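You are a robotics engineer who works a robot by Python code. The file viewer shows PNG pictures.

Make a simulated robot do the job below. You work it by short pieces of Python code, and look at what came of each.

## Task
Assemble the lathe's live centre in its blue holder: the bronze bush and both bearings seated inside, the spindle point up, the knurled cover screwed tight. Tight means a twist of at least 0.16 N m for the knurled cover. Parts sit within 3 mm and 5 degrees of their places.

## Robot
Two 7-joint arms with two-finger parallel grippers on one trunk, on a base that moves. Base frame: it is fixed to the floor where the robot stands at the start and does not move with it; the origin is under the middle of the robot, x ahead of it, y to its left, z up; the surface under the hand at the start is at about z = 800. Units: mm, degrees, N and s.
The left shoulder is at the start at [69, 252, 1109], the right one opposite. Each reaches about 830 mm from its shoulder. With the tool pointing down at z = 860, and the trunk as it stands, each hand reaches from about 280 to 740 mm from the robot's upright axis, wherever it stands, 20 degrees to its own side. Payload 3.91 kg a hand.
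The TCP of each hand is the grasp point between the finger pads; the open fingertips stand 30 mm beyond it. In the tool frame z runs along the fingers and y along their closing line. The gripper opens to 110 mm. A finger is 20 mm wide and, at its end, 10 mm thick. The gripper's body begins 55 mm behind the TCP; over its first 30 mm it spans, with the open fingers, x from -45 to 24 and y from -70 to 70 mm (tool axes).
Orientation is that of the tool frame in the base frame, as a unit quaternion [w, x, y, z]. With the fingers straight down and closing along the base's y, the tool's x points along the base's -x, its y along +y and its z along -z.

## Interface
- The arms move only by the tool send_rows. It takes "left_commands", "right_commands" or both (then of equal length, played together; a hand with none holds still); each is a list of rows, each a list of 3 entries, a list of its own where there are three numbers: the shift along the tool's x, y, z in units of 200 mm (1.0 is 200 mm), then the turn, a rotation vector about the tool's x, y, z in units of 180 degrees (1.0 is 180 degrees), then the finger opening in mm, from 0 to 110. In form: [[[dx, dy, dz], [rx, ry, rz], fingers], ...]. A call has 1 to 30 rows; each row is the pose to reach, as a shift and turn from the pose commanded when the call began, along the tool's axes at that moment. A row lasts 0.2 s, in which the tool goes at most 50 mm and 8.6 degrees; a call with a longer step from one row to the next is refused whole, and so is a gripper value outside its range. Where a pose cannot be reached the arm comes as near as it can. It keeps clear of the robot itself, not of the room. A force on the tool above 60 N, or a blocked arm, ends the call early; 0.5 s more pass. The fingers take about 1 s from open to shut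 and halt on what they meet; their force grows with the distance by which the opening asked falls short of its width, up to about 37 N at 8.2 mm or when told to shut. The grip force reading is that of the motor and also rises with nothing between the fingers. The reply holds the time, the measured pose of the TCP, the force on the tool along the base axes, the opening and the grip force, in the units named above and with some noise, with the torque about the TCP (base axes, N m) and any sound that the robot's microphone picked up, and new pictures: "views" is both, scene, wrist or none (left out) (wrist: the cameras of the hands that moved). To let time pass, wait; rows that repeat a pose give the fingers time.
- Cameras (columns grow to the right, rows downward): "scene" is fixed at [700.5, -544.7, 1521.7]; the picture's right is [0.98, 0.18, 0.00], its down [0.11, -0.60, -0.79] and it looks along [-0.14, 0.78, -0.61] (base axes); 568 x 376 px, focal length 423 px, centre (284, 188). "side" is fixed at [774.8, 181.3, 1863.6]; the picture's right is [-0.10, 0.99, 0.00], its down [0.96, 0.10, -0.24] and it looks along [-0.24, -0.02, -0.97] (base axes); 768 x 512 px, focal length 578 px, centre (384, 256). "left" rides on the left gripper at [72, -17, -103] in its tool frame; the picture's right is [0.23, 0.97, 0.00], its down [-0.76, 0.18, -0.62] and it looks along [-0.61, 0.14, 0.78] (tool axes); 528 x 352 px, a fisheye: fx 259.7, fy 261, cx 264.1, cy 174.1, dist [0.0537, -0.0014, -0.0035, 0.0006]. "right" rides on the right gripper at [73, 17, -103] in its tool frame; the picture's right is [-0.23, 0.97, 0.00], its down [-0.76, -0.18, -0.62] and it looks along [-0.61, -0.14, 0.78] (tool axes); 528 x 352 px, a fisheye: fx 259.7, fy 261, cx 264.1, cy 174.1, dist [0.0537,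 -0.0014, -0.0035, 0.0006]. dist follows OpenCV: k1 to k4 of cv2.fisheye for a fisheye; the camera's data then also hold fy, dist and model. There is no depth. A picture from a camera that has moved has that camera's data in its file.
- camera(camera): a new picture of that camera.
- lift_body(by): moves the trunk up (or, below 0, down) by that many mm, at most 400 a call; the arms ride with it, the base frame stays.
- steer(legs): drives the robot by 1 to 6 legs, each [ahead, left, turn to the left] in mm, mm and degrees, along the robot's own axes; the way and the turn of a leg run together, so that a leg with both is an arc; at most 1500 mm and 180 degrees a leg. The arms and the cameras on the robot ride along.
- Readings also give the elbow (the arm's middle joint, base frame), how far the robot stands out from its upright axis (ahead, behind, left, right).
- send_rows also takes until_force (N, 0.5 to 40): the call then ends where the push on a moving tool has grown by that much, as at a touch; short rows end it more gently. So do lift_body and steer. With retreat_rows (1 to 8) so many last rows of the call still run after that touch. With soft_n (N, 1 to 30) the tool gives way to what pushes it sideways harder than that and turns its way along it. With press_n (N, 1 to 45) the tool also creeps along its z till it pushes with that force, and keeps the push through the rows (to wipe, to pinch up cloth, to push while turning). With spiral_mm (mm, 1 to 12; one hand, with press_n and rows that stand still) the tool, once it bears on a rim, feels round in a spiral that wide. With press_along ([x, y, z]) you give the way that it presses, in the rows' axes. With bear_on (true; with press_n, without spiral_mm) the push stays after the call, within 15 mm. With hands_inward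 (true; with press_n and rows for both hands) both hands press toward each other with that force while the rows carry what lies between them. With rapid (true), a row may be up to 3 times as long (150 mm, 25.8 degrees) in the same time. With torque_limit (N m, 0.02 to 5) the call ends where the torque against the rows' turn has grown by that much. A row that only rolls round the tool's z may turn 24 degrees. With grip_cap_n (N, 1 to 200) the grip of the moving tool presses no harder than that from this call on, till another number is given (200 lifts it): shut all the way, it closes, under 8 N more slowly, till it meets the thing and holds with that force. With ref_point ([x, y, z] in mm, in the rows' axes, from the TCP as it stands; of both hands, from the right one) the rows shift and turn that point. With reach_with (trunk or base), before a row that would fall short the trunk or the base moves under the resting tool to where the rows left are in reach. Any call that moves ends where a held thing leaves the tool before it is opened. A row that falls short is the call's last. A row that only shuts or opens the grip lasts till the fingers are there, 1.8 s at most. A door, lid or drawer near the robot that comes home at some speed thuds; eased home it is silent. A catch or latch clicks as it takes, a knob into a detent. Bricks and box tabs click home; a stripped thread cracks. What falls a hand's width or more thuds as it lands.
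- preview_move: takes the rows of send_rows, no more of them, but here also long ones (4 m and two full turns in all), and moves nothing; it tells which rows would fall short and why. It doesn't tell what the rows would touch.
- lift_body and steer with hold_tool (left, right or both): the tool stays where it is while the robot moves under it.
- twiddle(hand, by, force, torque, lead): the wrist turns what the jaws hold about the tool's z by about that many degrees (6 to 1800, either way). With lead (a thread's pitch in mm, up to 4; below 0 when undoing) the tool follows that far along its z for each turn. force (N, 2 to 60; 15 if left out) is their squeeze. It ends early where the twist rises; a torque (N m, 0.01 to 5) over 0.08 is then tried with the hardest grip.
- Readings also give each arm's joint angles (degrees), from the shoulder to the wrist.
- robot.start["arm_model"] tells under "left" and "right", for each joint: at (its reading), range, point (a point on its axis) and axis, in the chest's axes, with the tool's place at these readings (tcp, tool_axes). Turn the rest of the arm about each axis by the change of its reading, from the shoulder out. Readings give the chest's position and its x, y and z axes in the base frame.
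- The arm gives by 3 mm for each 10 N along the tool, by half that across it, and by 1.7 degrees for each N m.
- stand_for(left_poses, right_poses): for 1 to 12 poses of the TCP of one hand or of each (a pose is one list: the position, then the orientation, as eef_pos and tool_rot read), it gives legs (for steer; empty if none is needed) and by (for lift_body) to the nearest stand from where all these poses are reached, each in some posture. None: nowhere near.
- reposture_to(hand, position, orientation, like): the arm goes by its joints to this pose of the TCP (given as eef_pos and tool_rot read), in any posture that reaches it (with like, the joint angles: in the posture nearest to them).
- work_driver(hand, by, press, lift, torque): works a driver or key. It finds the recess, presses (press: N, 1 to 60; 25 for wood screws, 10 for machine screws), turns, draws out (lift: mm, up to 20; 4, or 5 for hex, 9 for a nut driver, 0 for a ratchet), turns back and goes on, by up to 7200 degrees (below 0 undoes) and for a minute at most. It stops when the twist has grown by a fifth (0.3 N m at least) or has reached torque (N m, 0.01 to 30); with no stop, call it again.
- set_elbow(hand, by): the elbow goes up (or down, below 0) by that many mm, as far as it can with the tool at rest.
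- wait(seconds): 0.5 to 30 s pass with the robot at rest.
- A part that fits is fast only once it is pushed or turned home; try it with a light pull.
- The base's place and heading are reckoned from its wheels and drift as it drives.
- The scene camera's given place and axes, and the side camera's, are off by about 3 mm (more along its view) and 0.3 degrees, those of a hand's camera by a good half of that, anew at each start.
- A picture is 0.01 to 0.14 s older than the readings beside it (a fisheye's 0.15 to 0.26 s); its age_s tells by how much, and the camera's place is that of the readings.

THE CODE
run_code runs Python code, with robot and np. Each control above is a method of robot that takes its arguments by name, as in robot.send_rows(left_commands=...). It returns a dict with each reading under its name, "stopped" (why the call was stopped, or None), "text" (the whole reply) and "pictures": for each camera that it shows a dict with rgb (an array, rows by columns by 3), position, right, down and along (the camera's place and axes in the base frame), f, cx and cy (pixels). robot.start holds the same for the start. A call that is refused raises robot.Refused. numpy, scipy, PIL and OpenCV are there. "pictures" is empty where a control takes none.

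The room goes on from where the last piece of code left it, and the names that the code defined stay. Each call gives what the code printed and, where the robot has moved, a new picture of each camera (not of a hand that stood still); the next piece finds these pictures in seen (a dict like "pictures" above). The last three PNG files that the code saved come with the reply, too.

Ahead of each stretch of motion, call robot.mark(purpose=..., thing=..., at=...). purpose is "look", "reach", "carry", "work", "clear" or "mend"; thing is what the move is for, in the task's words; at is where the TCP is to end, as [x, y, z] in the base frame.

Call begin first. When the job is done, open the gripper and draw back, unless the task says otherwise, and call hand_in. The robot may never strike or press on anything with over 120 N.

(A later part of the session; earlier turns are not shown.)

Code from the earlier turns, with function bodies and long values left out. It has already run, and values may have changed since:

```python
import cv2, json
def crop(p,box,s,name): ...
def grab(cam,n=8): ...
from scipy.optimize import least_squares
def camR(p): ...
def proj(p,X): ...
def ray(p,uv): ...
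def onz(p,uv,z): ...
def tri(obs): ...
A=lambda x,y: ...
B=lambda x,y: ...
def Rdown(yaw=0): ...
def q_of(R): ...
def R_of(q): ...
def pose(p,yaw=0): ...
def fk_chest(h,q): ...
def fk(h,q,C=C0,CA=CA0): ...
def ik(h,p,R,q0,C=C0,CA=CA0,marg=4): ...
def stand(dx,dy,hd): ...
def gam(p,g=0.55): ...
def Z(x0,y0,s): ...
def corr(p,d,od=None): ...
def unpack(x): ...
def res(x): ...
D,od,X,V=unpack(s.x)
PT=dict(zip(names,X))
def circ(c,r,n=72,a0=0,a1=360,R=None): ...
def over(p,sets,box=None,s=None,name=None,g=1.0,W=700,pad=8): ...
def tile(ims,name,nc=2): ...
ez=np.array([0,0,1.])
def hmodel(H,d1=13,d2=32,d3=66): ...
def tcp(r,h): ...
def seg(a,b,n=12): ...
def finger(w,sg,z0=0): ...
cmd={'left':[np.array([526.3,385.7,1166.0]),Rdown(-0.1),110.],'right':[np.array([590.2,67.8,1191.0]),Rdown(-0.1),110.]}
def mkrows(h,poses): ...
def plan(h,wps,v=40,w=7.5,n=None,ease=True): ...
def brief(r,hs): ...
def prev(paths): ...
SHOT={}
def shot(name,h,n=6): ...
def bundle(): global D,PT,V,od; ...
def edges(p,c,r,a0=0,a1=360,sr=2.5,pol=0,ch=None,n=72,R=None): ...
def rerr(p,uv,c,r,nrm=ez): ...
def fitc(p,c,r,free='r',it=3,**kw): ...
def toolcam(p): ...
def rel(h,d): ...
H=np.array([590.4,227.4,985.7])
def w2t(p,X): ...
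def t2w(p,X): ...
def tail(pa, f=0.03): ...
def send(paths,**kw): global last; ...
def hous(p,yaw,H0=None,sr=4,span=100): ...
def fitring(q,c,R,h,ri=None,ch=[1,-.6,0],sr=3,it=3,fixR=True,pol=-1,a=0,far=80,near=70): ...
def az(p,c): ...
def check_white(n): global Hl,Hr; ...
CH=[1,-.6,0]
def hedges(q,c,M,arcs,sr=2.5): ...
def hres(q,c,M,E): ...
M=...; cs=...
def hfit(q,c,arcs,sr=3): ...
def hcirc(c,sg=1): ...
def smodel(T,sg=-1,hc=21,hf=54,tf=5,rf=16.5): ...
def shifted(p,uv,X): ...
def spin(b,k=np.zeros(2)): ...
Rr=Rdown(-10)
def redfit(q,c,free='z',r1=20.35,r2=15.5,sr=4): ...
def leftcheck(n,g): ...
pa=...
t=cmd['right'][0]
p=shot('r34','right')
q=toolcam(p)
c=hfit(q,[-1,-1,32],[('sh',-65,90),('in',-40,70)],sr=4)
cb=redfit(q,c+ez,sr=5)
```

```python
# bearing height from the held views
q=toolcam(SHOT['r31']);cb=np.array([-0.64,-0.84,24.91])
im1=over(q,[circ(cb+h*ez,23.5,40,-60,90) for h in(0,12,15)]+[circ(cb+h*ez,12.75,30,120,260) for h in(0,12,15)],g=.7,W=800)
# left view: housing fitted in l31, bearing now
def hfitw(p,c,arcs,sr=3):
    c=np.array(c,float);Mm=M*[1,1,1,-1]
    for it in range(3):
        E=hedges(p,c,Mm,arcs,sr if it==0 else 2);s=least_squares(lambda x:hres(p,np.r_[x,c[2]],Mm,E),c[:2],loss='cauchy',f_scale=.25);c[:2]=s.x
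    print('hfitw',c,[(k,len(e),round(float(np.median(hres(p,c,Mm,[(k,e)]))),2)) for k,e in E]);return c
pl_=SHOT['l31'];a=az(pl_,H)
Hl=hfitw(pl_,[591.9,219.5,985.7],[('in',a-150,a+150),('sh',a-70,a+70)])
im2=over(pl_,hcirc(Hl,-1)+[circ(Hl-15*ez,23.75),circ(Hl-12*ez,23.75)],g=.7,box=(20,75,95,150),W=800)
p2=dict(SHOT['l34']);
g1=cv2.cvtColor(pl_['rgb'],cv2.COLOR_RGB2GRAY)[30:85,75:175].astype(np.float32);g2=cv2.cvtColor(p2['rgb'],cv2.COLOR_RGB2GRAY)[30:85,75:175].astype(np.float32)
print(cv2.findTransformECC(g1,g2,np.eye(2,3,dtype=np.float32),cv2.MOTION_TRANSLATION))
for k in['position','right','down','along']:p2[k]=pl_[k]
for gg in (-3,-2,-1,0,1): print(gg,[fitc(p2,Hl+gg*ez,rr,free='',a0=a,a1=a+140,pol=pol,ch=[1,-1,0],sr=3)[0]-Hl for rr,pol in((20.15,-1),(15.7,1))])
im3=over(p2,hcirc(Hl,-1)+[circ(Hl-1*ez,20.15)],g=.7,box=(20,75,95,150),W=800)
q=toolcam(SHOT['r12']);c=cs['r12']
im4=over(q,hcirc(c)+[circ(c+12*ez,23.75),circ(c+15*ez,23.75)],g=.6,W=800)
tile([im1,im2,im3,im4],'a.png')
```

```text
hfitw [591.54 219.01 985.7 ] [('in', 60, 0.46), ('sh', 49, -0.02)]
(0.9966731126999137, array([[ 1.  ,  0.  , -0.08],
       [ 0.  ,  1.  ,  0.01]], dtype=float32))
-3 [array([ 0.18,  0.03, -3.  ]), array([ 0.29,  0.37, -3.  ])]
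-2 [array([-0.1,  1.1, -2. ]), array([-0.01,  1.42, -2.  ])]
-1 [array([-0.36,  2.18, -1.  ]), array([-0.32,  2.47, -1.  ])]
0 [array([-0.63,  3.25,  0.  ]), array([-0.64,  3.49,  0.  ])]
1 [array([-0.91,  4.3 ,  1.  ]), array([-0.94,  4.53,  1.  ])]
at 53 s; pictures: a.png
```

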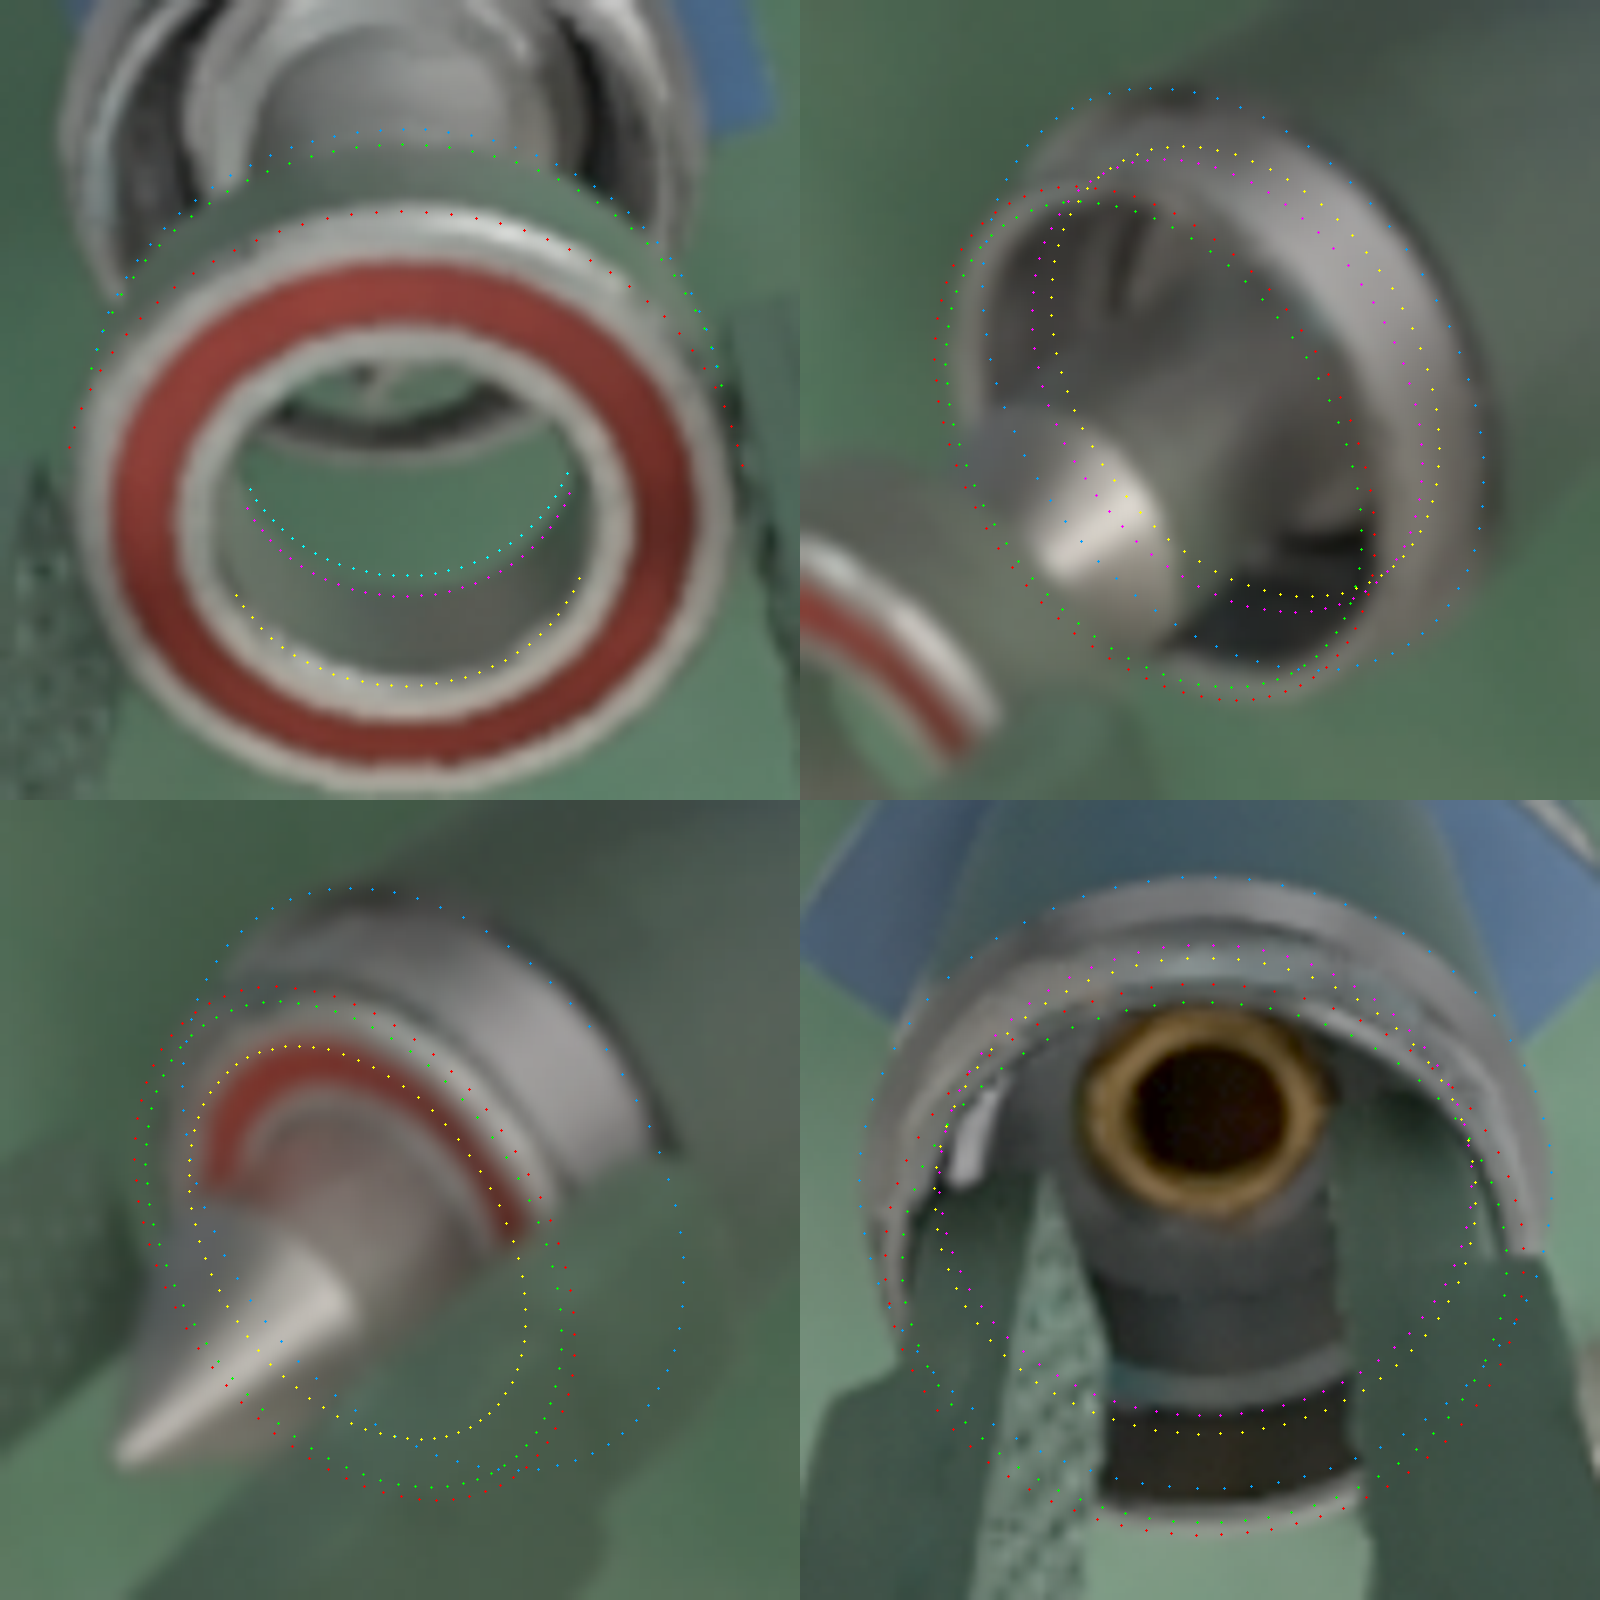

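```python
Cv=PT['cover'];c=cmd['right'][0]
Rc=Rdown(25)
pa=tail(plan('right',[(c+[0,-1,44],Rr,66),([580,160,1068],Rdown(-3),72),([545,-40,960],Rdown(20),80),([534.5,-86,868],Rc,80)],v=38),0.02)
prev({'right':pa})
print('tower',tri([(V['r0'],(35,176)),(V['r1'],(-2,101))]),onz(V['sd'],(18,212),790))
robot.mark(purpose='reach',thing='knurled cover',at=[534.5,-86,838])
r=send({'right':pa})
p=shot('r35','right');q=toolcam(p)
c0=w2t(p,[534.4,-85.7,815]);print(c0)
over(q,[finger(81,1),finger(81,-1),circ(c0,31),circ(c0+15*ez,31),circ(c0,13.5)],name='a.png',g=.55,W=1300)
pl_=shot('l35','left');crop(gam(pl_,.7),(15,70,100,155),10,'b.png')
s35=grab('side');crop(gam(s35,.8),(400,258,452,310),14,'c.png')
```

```text
every row is in reach
tower (array([ 486.05, -483.57,  975.88]), [array([ 22.15, -14.3 ]), array([-20.53,  11.67])]) [ 488.88 -568.38  790.  ]
t 55.8 stopped: None
  right [536.8 -87.7 869.7] rpy [ 0.55  0.35 24.96] F [0.1, -1.1, -0.7] T [-0.01, -0.02, 0.02] w 78.7 gf 0.0 q [113.1, 59.2, -93.9, 133.4, -97.9, 85.4, -130.4]
  | right joints allow a turn about the tool's z of: [300.0, -40.0]
  | chest position: [215.0, 148.7, 1118.7]
r35 cam-tcp [  72.89   18.95 -102.18] cam-cmd [  70.89   15.51 -104.5 ] [-38.1    0.45 103.22]
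[ 1.16  0.75 53.64]
l35 cam-tcp [  72.25  -19.37 -103.5 ] cam-cmd [  71.25  -18.47 -103.5 ] [-38.49   0.03  76.76]
at 56 s; pictures: scene, right, side, a.png, b.png, c.png
```

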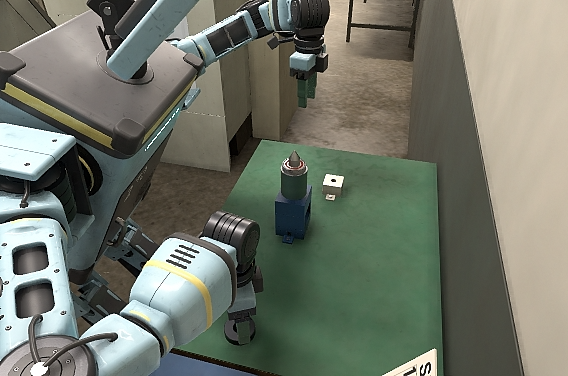

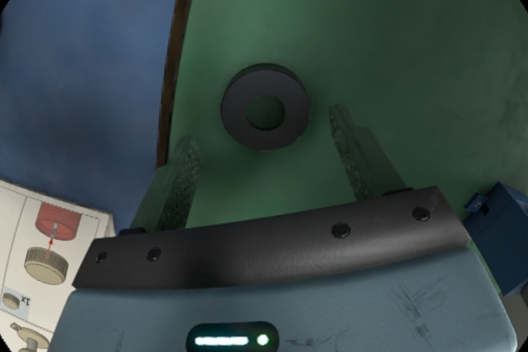

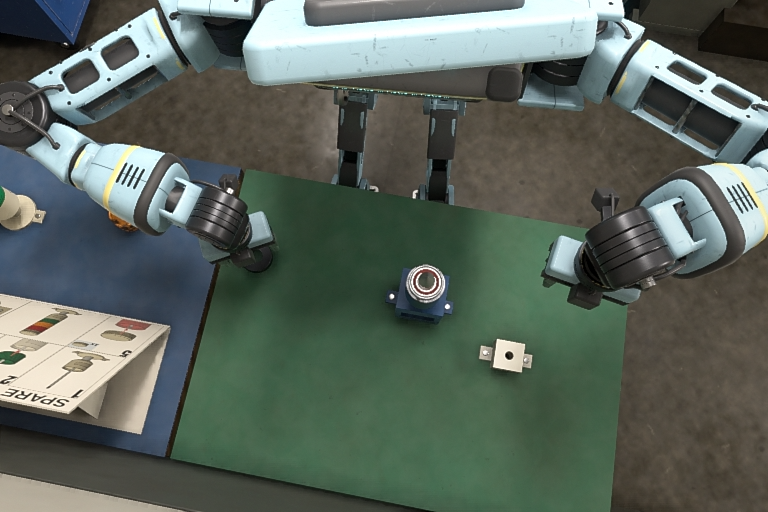

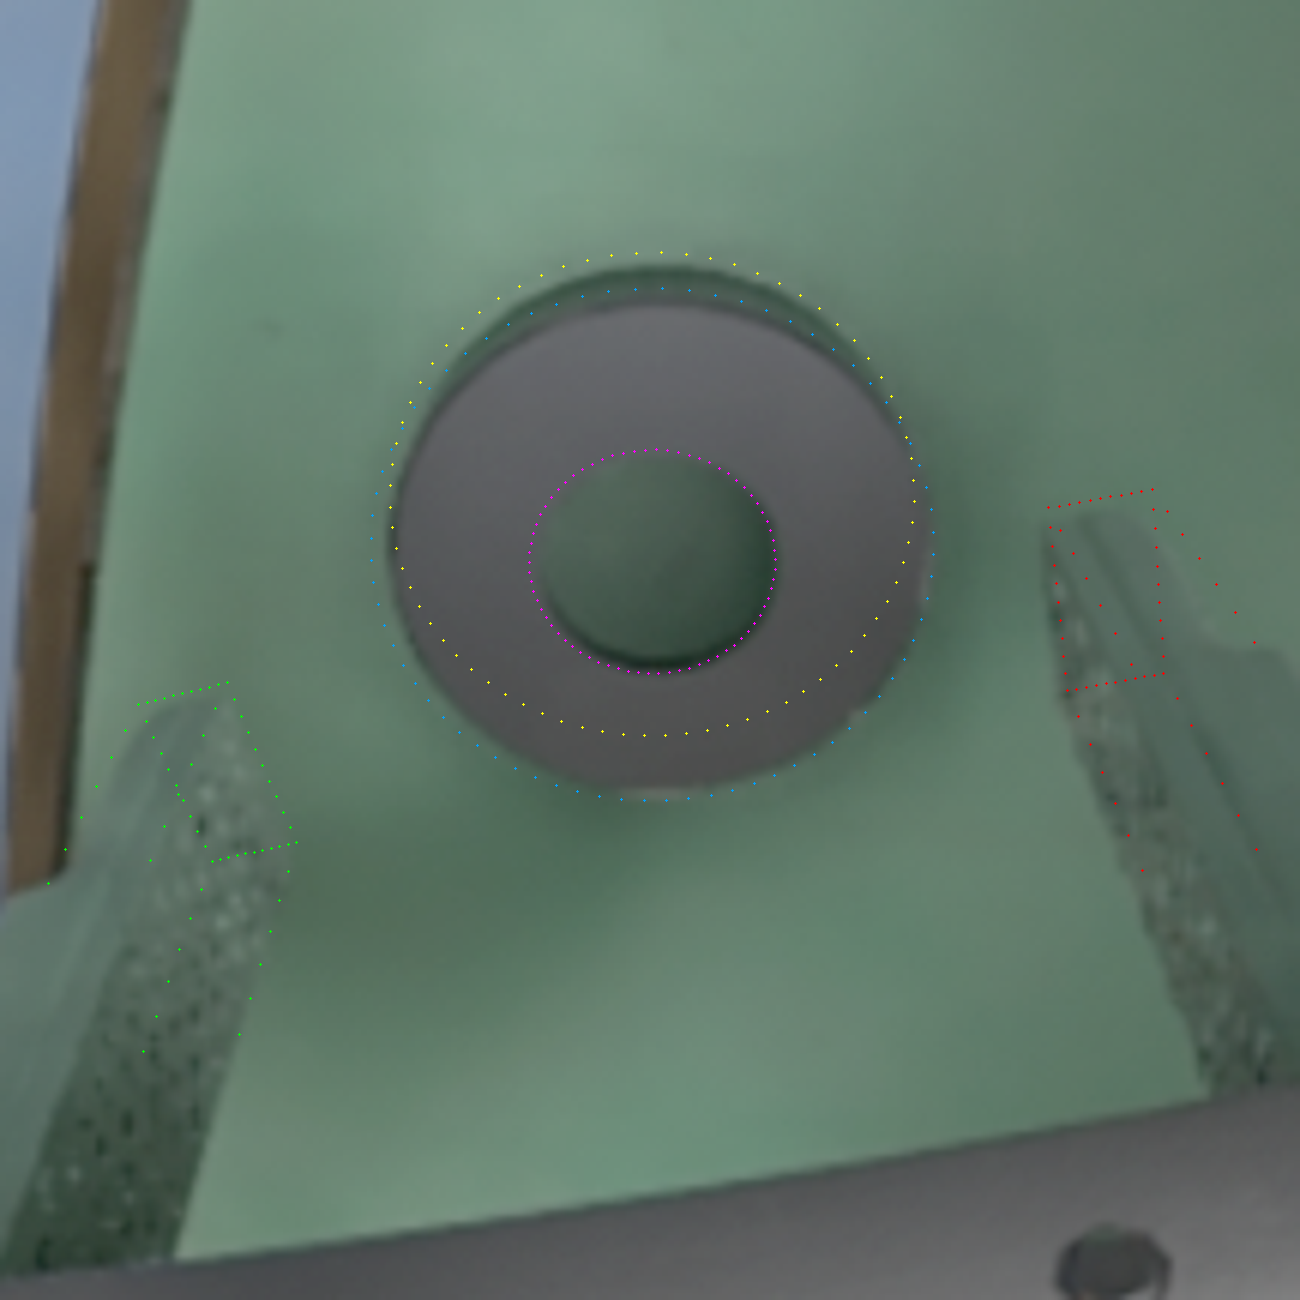

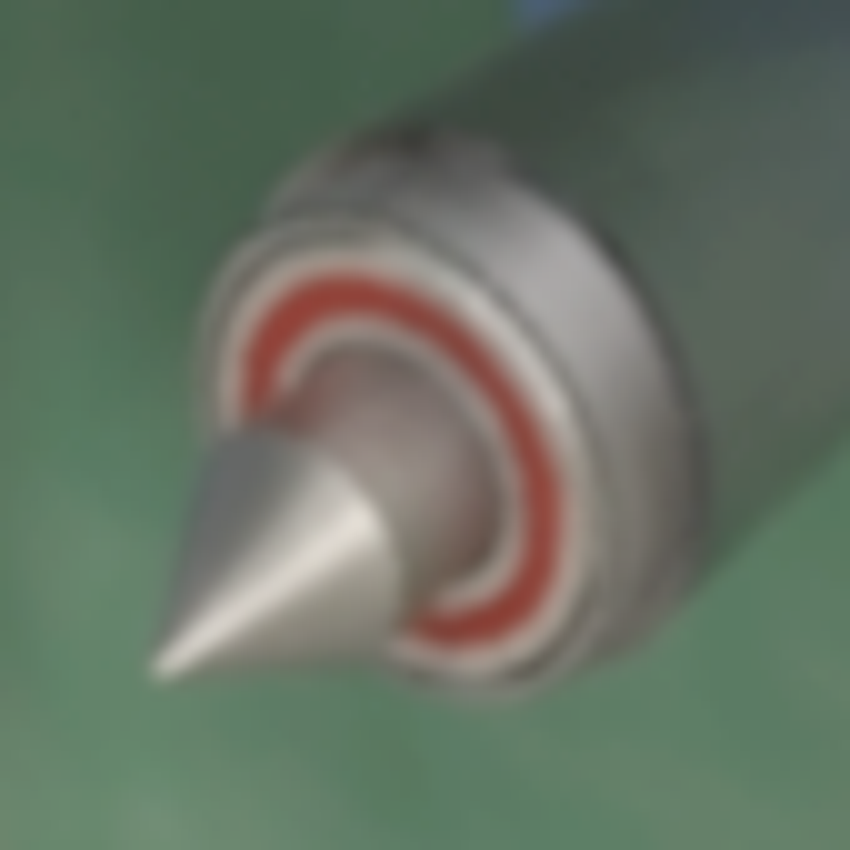

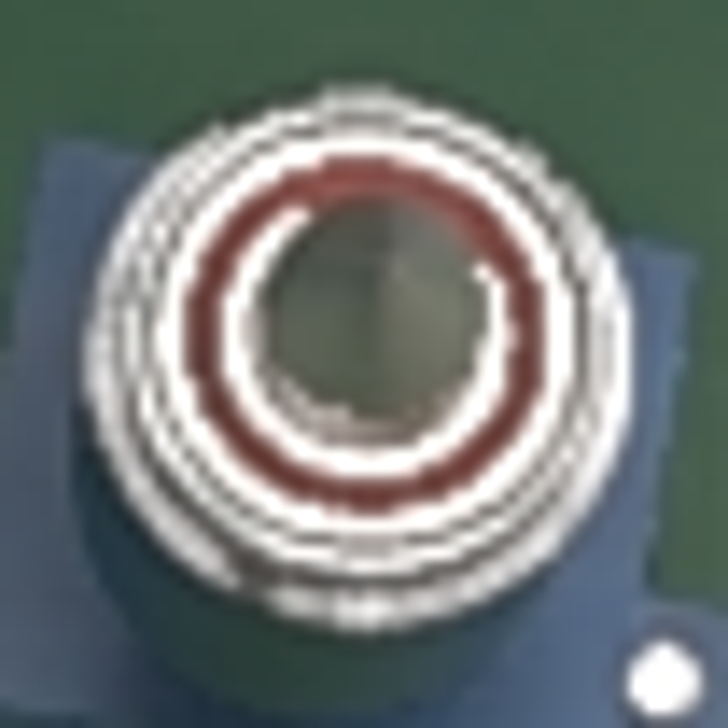

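```python
def covfit(q,c,r=29.3,sr=4,free='z',**kw):
    o=fitc(q,c,r,free=free,pol=-1,ch=[.5,-1,.5],sr=sr,n=120,**kw);print('cover',o,'hole',fitc(q,o[0],13.2,free='r',pol=1,ch=[.5,-1,.5],sr=2));return o[0]
c=covfit(q,c0);covfit(q,c0,free='r')
t=rel('right',[0.3,0.3,30])
r=send({'right':tail(plan('right',[(t,Rc,70)],n=3))})
p=shot('r36','right');q=toolcam(p);c=covfit(q,[0,0,24],sr=6);covfit(q,[0,0,24],sr=6,free='r')
over(q,[finger(71,1),finger(71,-1),circ(c,29.3),circ(c+14*ez,30),circ(c,13.2)],name='a.png',g=.55,W=1200)
```

```text
cover (array([ 2.61,  2.02, 50.52]), 29.3, 120, 0.08) hole (array([ 2.42,  1.82, 50.52]), np.float64(12.85), 62, 0.19)
cover (array([ 1.18,  1.71, 53.64]), np.float64(29.89), 120, 0.08) hole (array([ 1.  ,  1.51, 53.64]), np.float64(13.1), 62, 0.2)
t 56.8 stopped: None
  right [535.5 -86.2 837.1] rpy [ 0.45 -0.1  25.07] F [0.7, 0.2, -0.4] T [0.01, -0.02, 0.0] w 69.7 gf 0.0 q [109.1, 58.6, -95.9, 132.6, -103.5, 82.6, -130.0]
  | right joints allow a turn about the tool's z of: [300.0, -40.0]
  | chest position: [215.0, 148.7, 1118.6]
r36 cam-tcp [  73.09   17.64 -102.89] cam-cmd [  72.17   15.84 -102.  ] [-38.68   0.41 103.16]
cover (array([ 2.91, -0.01, 22.05]), 29.3, 120, 0.08) hole (array([ 2.17, -0.05, 22.05]), np.float64(13.13), 40, 0.13)
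cover (array([ 1.82, -0.28, 24.  ]), np.float64(29.76), 120, 0.08) hole (array([ 1.06, -0.32, 24.  ]), np.float64(13.33), 40, 0.13)
at 57 s; pictures: scene, right, side, a.png
```

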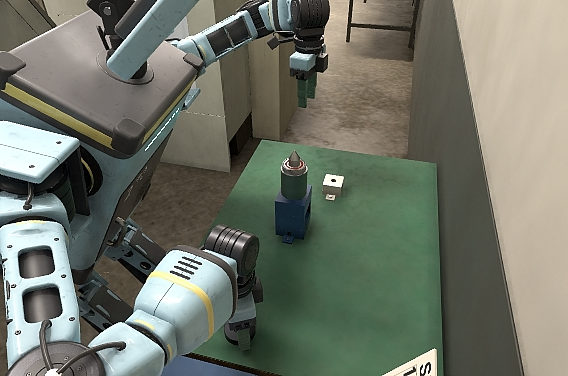

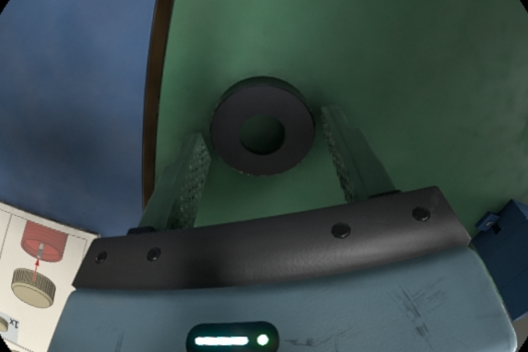

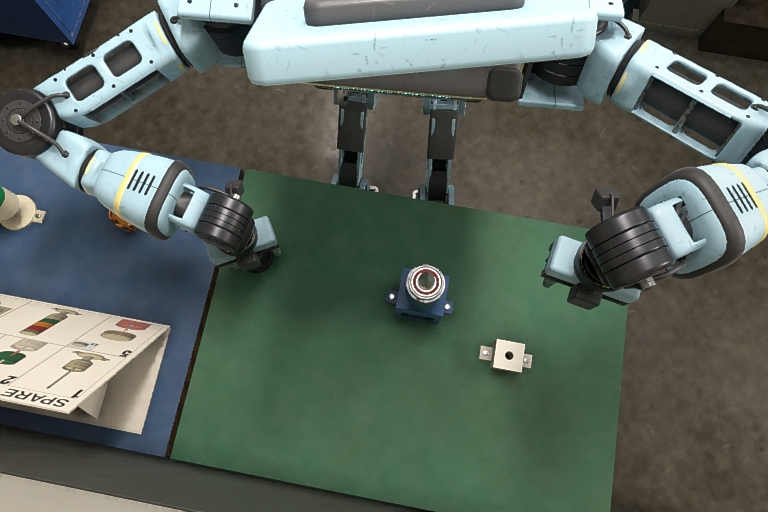

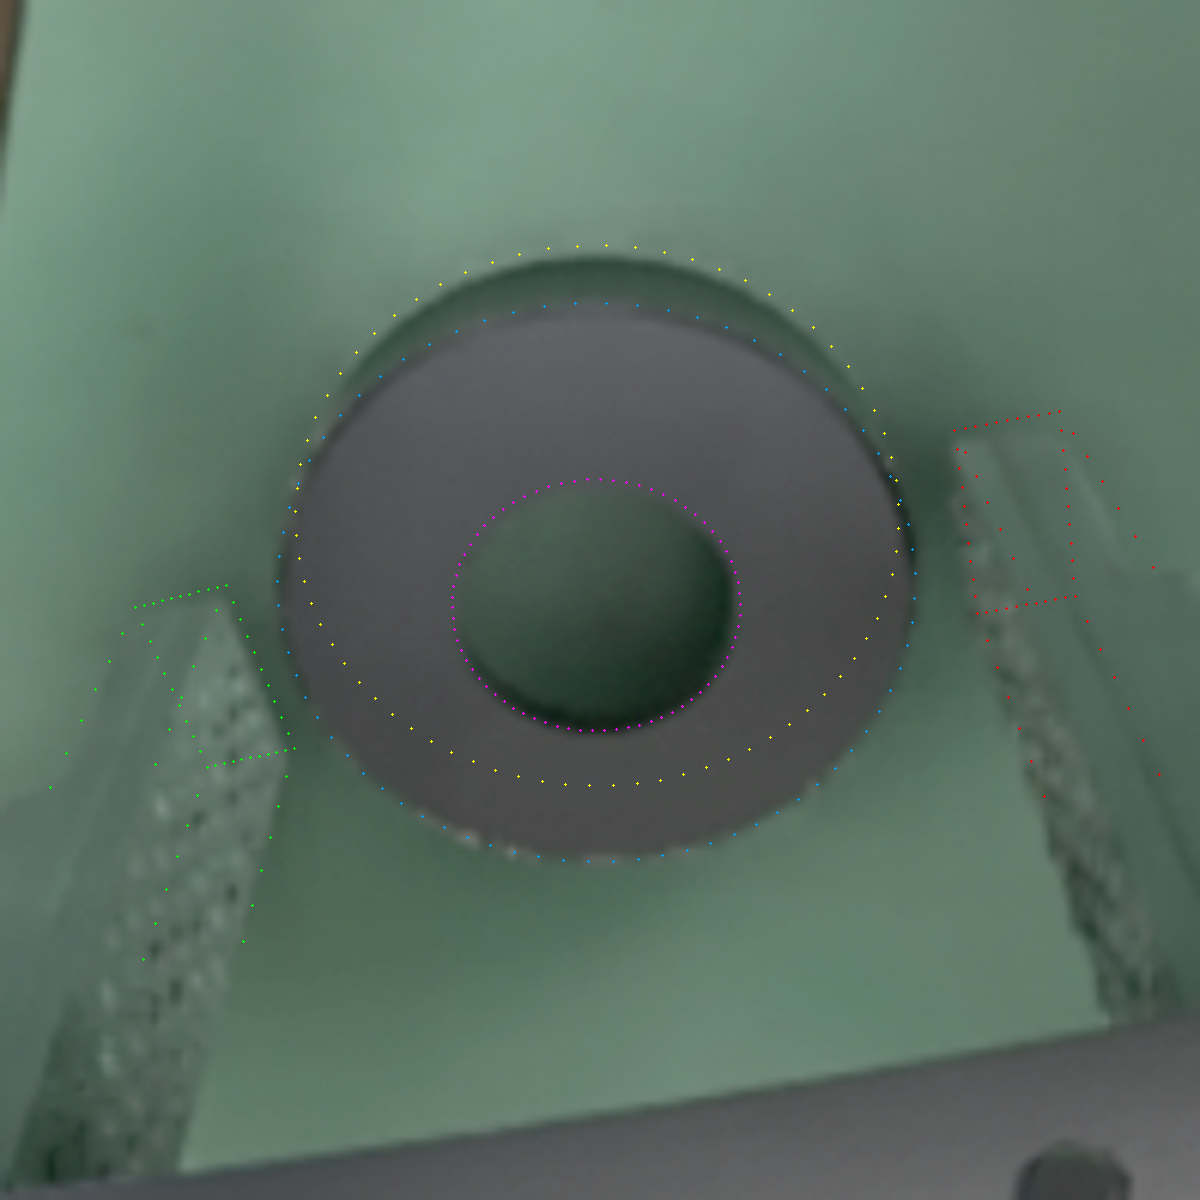

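```python
t=rel('right',[1.8,0.5,1.5])
r=send({'right':[(t,Rc,66),(t,Rc,0)]},grip_cap_n=18)
p=shot('r37','right');q=toolcam(p)
for z in(20,22,24): c=covfit(q,[0,-1,z],r=29.7,sr=4,free='r')
c=covfit(q,[0,-1,22],r=29.7)
over(q,[finger(60,1),finger(60,-1),circ(c,29.7),circ(c+12*ez,30),circ(c,13.2)],name='a.png',g=.55,W=1200)
```

```text
t 57.9 stopped: None
  right [532.7 -85.7 835.7] rpy [ 0.29 -0.3  24.96] F [-0.1, -0.3, 0.4] T [-0.02, -0.01, -0.04] w 59.4 gf 18.0 q [108.9, 58.8, -96.0, 132.9, -103.8, 82.6, -129.9]
  | right joints allow a turn about the tool's z of: [300.0, -40.0]
  | chest position: [215.0, 148.7, 1118.6]
r37 cam-tcp [  72.48   16.63 -104.  ] cam-cmd [  72.41   16.4  -102.9 ] [-38.59   0.43 103.23]
cover (array([-0.15, -0.58, 20.  ]), np.float64(29.59), 120, 0.11) hole (array([-0.87, -0.69, 20.  ]), np.float64(13.22), 35, 0.12)
cover (array([-1.33, -0.88, 22.  ]), np.float64(30.07), 120, 0.11) hole (array([-2.08, -0.99, 22.  ]), np.float64(13.43), 35, 0.11)
cover (array([-2.52, -1.17, 24.  ]), np.float64(30.55), 120, 0.12) hole (array([-3.28, -1.28, 24.  ]), np.float64(13.65), 35, 0.11)
cover (array([-0.41, -0.65, 20.46]), 29.7, 120, 0.11) hole (array([-1.15, -0.75, 20.46]), np.float64(13.27), 35, 0.11)
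at 58 s; pictures: scene, right, side, a.png
```

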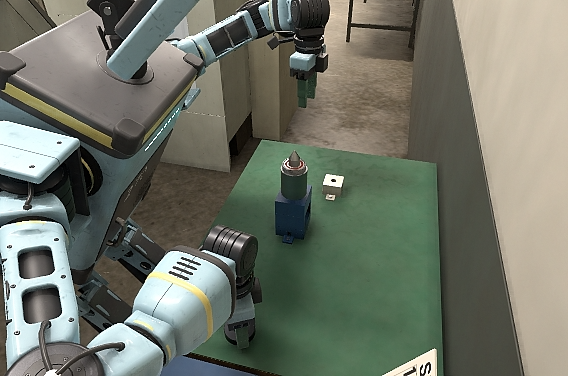

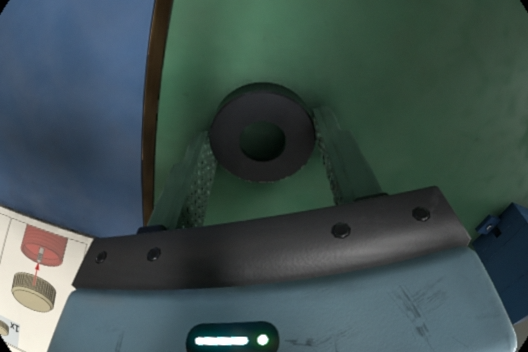

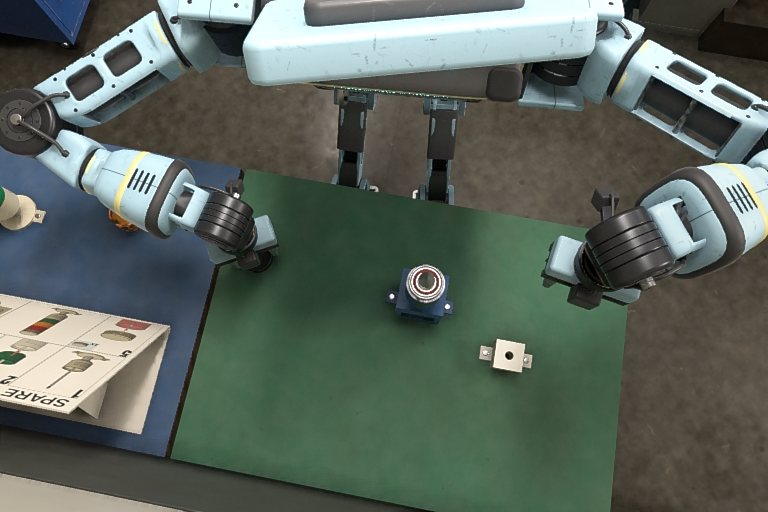

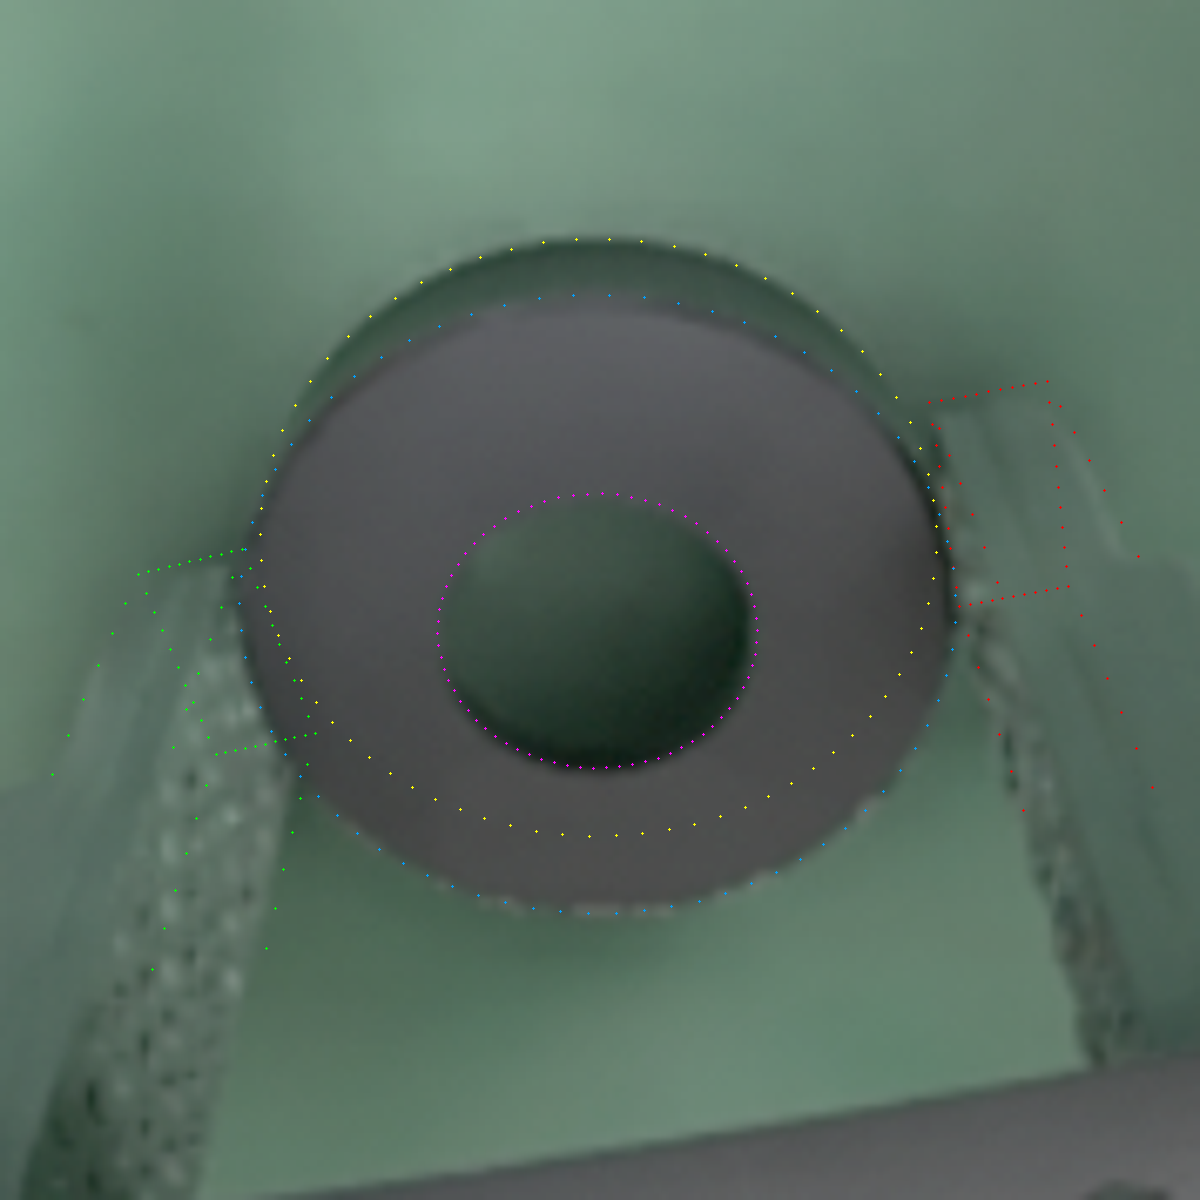

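```python
c=cmd['right'][0];Rk=Rdown(62)
pa=tail(plan('right',[(c+[2,10,70],Rdown(28),0),([565,100,1050],Rdown(50),0),([587,215,1078],Rk,0),([589.3,226.3,1042],Rk,0)],v=36),0.02)
prev({'right':pa});print(np.array([x[0] for x in pa]))
robot.mark(purpose='carry',thing='knurled cover',at=[589.3,226.3,1015])
r=send({'right':pa})
last=robot.wait(seconds=0.5);brief(last,['right'])
p=shot('r38','right');q=toolcam(p);cb=covfit(q,[-.5,-.7,20.5],r=29.7,a0=100,a1=290)
c=hfit(q,w2t(p,H),[('sh',-45,70)],sr=4);print(w2t(p,H))
over(q,hcirc(c)+[circ([-.8,-.8,20.7],29.7),(c-37.5*ez)[None],circ([-.8,-.8,20.7],13.2)],name='a.png',g=.6,W=1100)
pl_=shot('l38','left');crop(gam(pl_,.7),(0,70,110,180),9,'b.png')
```

```text
every row is in reach
[[ 532.51  -85.11  857.62]
 [ 533.64  -79.35  893.42]
 [ 535.4   -69.99  922.8 ]
 [ 538.62  -51.65  950.45]
 [ 543.06  -25.74  976.55]
 [ 548.38    5.32 1000.42]
 [ 554.21   39.1  1021.38]
 [ 560.18   73.18 1038.77]
 [ 565.99  105.42 1051.97]
 [ 573.13  143.41 1063.56]
 [ 580.69  182.81 1073.09]
 [ 586.33  211.65 1077.85]
 [ 588.67  223.29 1060.41]
 [ 589.29  226.24 1042.37]
 [ 589.3   226.3  1042.  ]]
t 61.2 stopped: None
  right [ 590.3  227.  1042.9] rpy [ 0.37  0.18 61.69] F [-1.0, -0.5, -0.6] T [0.0, 0.0, 0.03] w 59.4 gf 18.3 q [131.2, 0.1, -82.2, 87.9, -77.8, 98.1, -152.5]
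  | right joints allow a turn about the tool's z of: [330.0, -20.0]
  | chest position: [214.9, 148.8, 1118.5]
t 61.7 stopped: None
  right [ 590.5  226.7 1042.6] rpy [ 0.37  0.18 61.69] F [1.0, -0.8, -1.3] T [0.0, 0.0, -0.01] w 59.4 gf 17.0 q [131.2, 0.2, -82.2, 87.9, -77.8, 98.1, -152.5]
  | left_mean force: [-0.31, -0.01, -0.12]
  | right_mean force: [0.33, -0.5, -1.18]
  | chest position: [215.0, 148.7, 1118.5]
r38 cam-tcp [  72.32   17.32 -103.17] cam-cmd [  71.     16.16 -104.1 ] [-38.37   0.19 103.39]
cover (array([-0.73, -0.78, 20.91]), 29.7, 90, 0.08) hole (array([ 0.11, -0.64, 20.91]), np.float64(12.48), 36, 0.17)
hfit [-0.74 -0.31 56.2 ] 0.07 [('sh', 46, 0.0)]
[ 0.09  0.38 56.86]
l38 cam-tcp [  72.53  -19.38 -103.37] cam-cmd [  71.22  -18.57 -103.4 ] [-38.48   0.04  76.76]
at 62 s; pictures: scene, right, side, a.png, b.png
```

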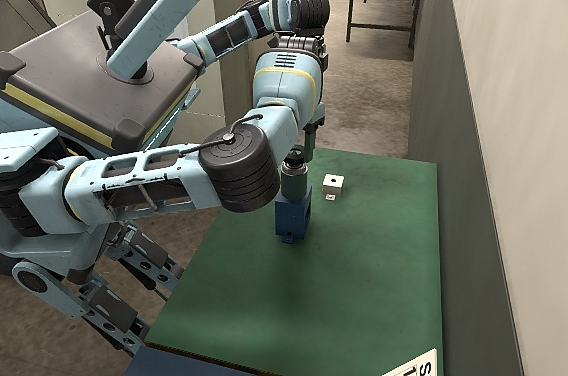

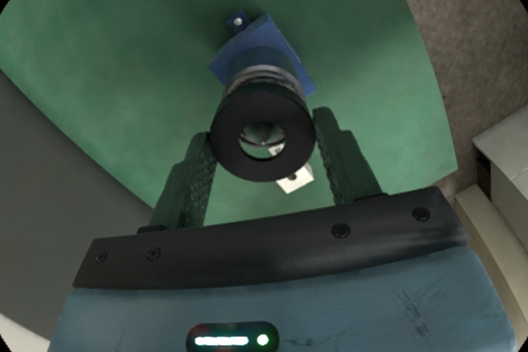

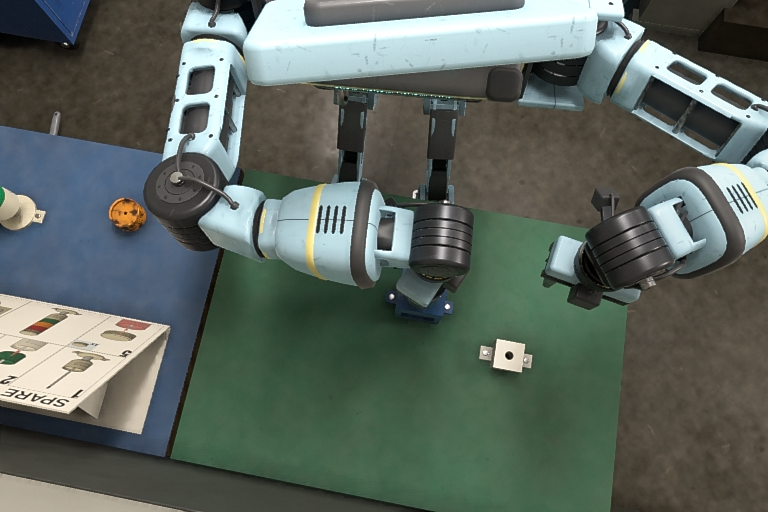

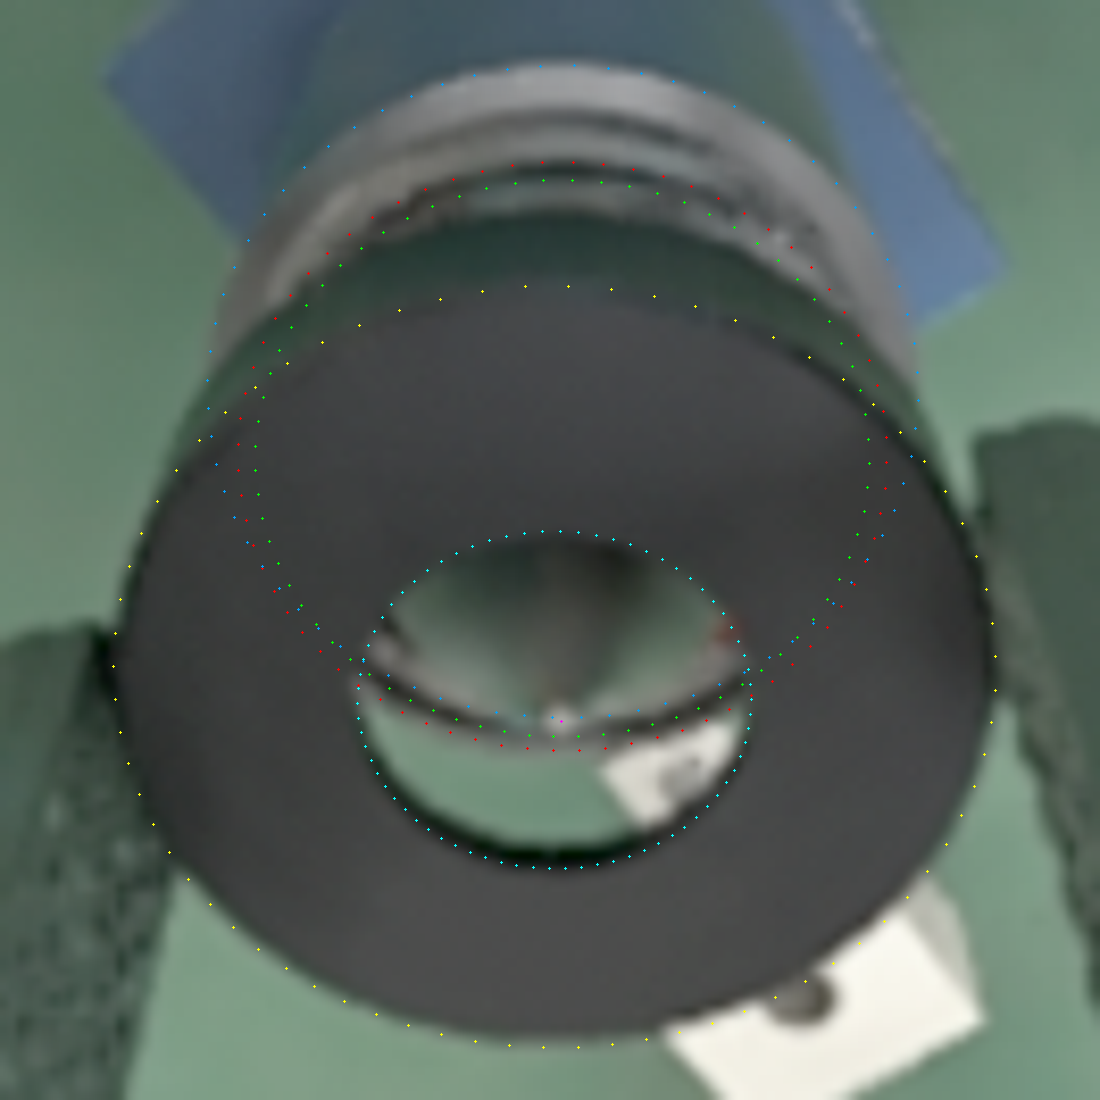

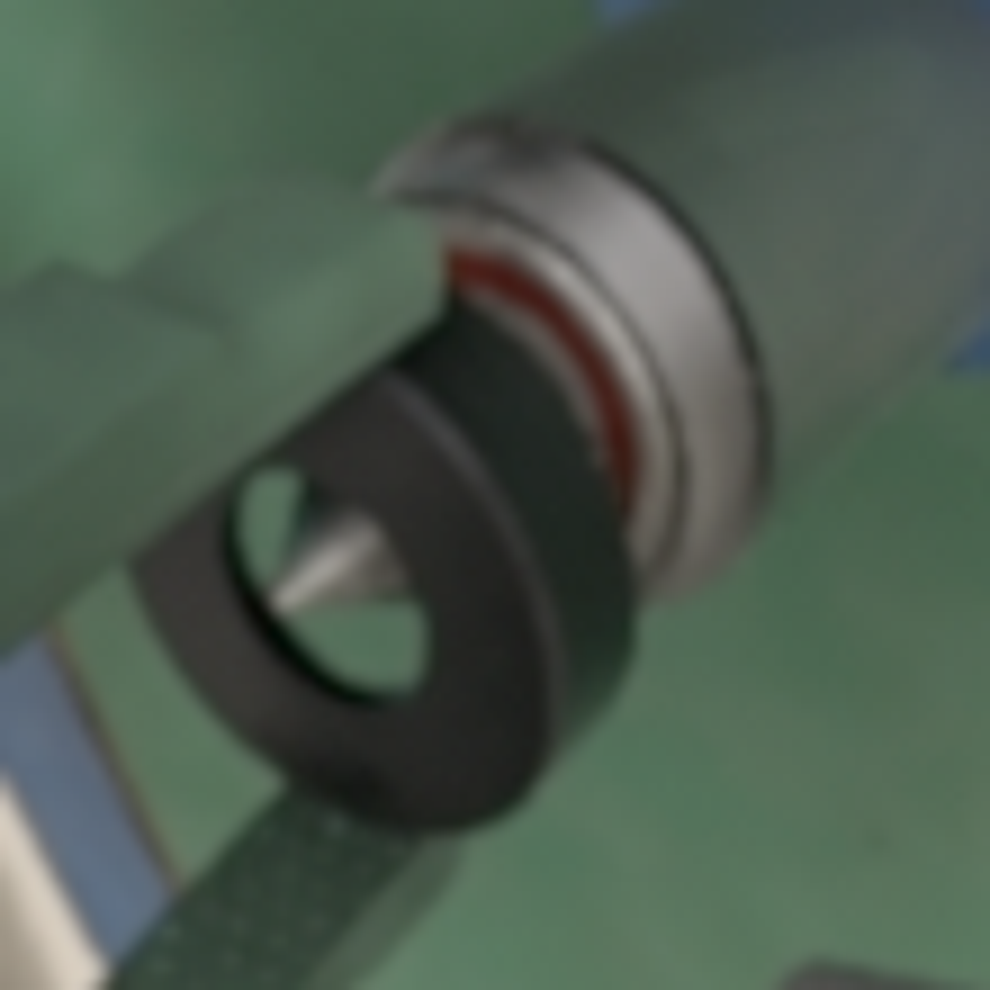

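```python
pa=[(rel('right',[-.3,.4,z]),Rk,0) for z in (4,9,14,18,21,24,27,30,33,35)]
r=send({'right':pa},until_force=6)
p=shot('r39','right');q=toolcam(p);cb=covfit(q,[-.5,-.7,20.5],r=29.7,a0=100,a1=290)
c=w2t(p,t2w(SHOT['r38'],[-0.74,-0.31,56.2]));print(c)
over(q,hcirc(c)+[circ([-.8,-.8,20.7],29.7),(c-37.5*ez)[None],circ([-.8,-.8,20.7],13.2)],name='a.png',g=.6,W=1100)
pl_=shot('l39','left');crop(gam(pl_,.7),(0,70,110,180),9,'b.png')
s39=grab('scene');crop(gam(s39,.7),(265,130,325,205),12,'c.png')
```

```text
t 63.3 stopped: stopped in row 5 (right hand): the force on the tool changed by as much as was asked; the commanded pose now lies on the row's line, as far along as the tool got
  right [ 589.9  226.7 1026.3] rpy [ 0.2   0.55 61.69] F [-2.0, -2.8, -2.2] T [-0.02, 0.03, 0.04] w 59.4 gf 17.8 q [130.8, 0.3, -84.4, 88.6, -78.0, 96.2, -152.3]
  | right joints allow a turn about the tool's z of: [340.0, -20.0]
  | chest position: [214.9, 148.3, 1118.6]
  | stopped in row 5 (right hand): the force on the tool changed by as much as was asked; the commanded pose now lies on the row's line, as far along as the tool got
r39 cam-tcp [  71.58   17.09 -103.76] cam-cmd [  70.48   17.11 -104.5 ] [-37.98   0.1  103.36]
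Traceback (most recent call last):
  File "code52", line 3, in covfit
    o=fitc(q,c,r,free=free,pol=-1,ch=[.5,-1,.5],sr=sr,n=120,**kw);print('cover',o,'hole',fitc(q,o[0],13.2,free='r',pol=1,ch=[.5,-1,.5],sr=2));return o[0]
                                                                                         ~~~~^^^^^^^^^^^^^^^^^^^^^^^^^^^^^^^^^^^^^^^^^^^^^^^
  File "code15", line 55, in fitc
    s=least_squares(lambda x:rerr(p,e,np.r_[x[:2],c[2]],x[2]),np.r_[c[:2],r],loss='cauchy',f_scale=.2);c[:2]=s.x[:2];r=s.x[2]
  File "code15", line 55, in <lambda>
    s=least_squares(lambda x:rerr(p,e,np.r_[x[:2],c[2]],x[2]),np.r_[c[:2],r],loss='cauchy',f_scale=.2);c[:2]=s.x[:2];r=s.x[2]
                             ~~~~^^^^^^^^^^^^^^^^^^^^^^^^^^^^
  File "code15", line 48, in rerr
    d=np.array([ray(p,x) for x in uv]);t=((c-p['position'])@nrm)/(d@nrm);X=p['position']+d*t[:,None]
                                                                  ~^~~~
ValueError: matmul: Input operand 1 has a mismatch in its core dimension 0, with gufunc signature (n?,k),(k,m?)->(n?,m?) (size 3 is different from 0)
at 63 s; pictures: scene, right, side
```

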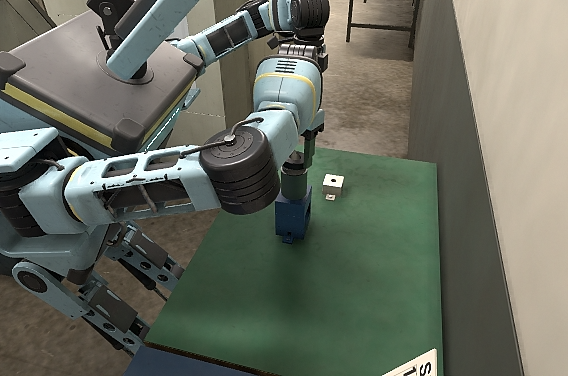

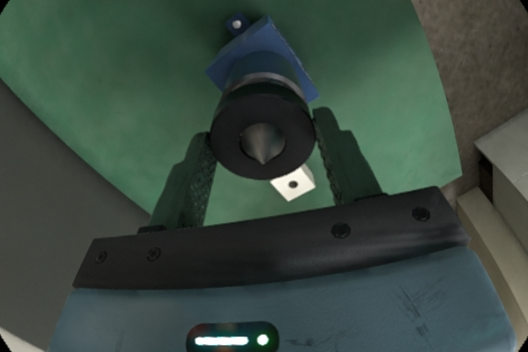

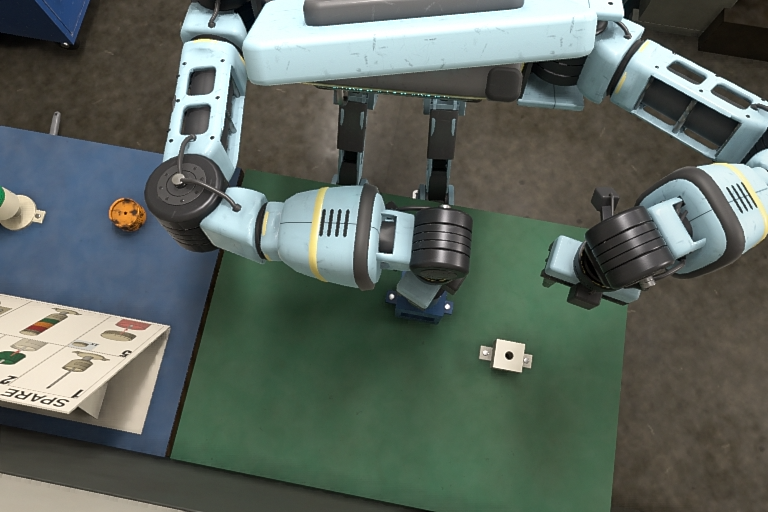

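```python
p=SHOT['r39'];q=toolcam(p)
c=hfit(q,[-0.7,-0.3,40],[('sh',-35,60)],sr=4)
print(fitc(q,[-0.7,-0.3,40+M[3]],30.5,free='',a0=-35,a1=60,ch=CH,pol=-1,sr=4))
ms=[circ([-.8,-.8,20.7],29.7),circ([-.8,-.8,20.7],13.2),circ([-.8,-.8,33.5],30,40,-60,90)]
tile([over(toolcam(SHOT[k]),ms,g=.55,box=(200,60,330,190),W=850) for k in('r38','r39')],'a.png')
pl_=shot('l39','left');crop(gam(pl_,.6),(0,70,110,180),9,'b.png')
s39=grab('scene');crop(gam(s39,.6),(265,130,325,205),12,'c.png')
```

```text
hfit [-1.55 -0.63 41.91] 0.06 [('sh', 34, -0.0)]
(array([-1.  , -0.6 , 52.27]), 30.5, 65, 0.06)
l39 cam-tcp [  72.2   -19.53 -103.4 ] cam-cmd [  71.24  -18.88 -103.6 ] [-38.49   0.05  76.76]
at 63 s; pictures: a.png, b.png, c.png
```

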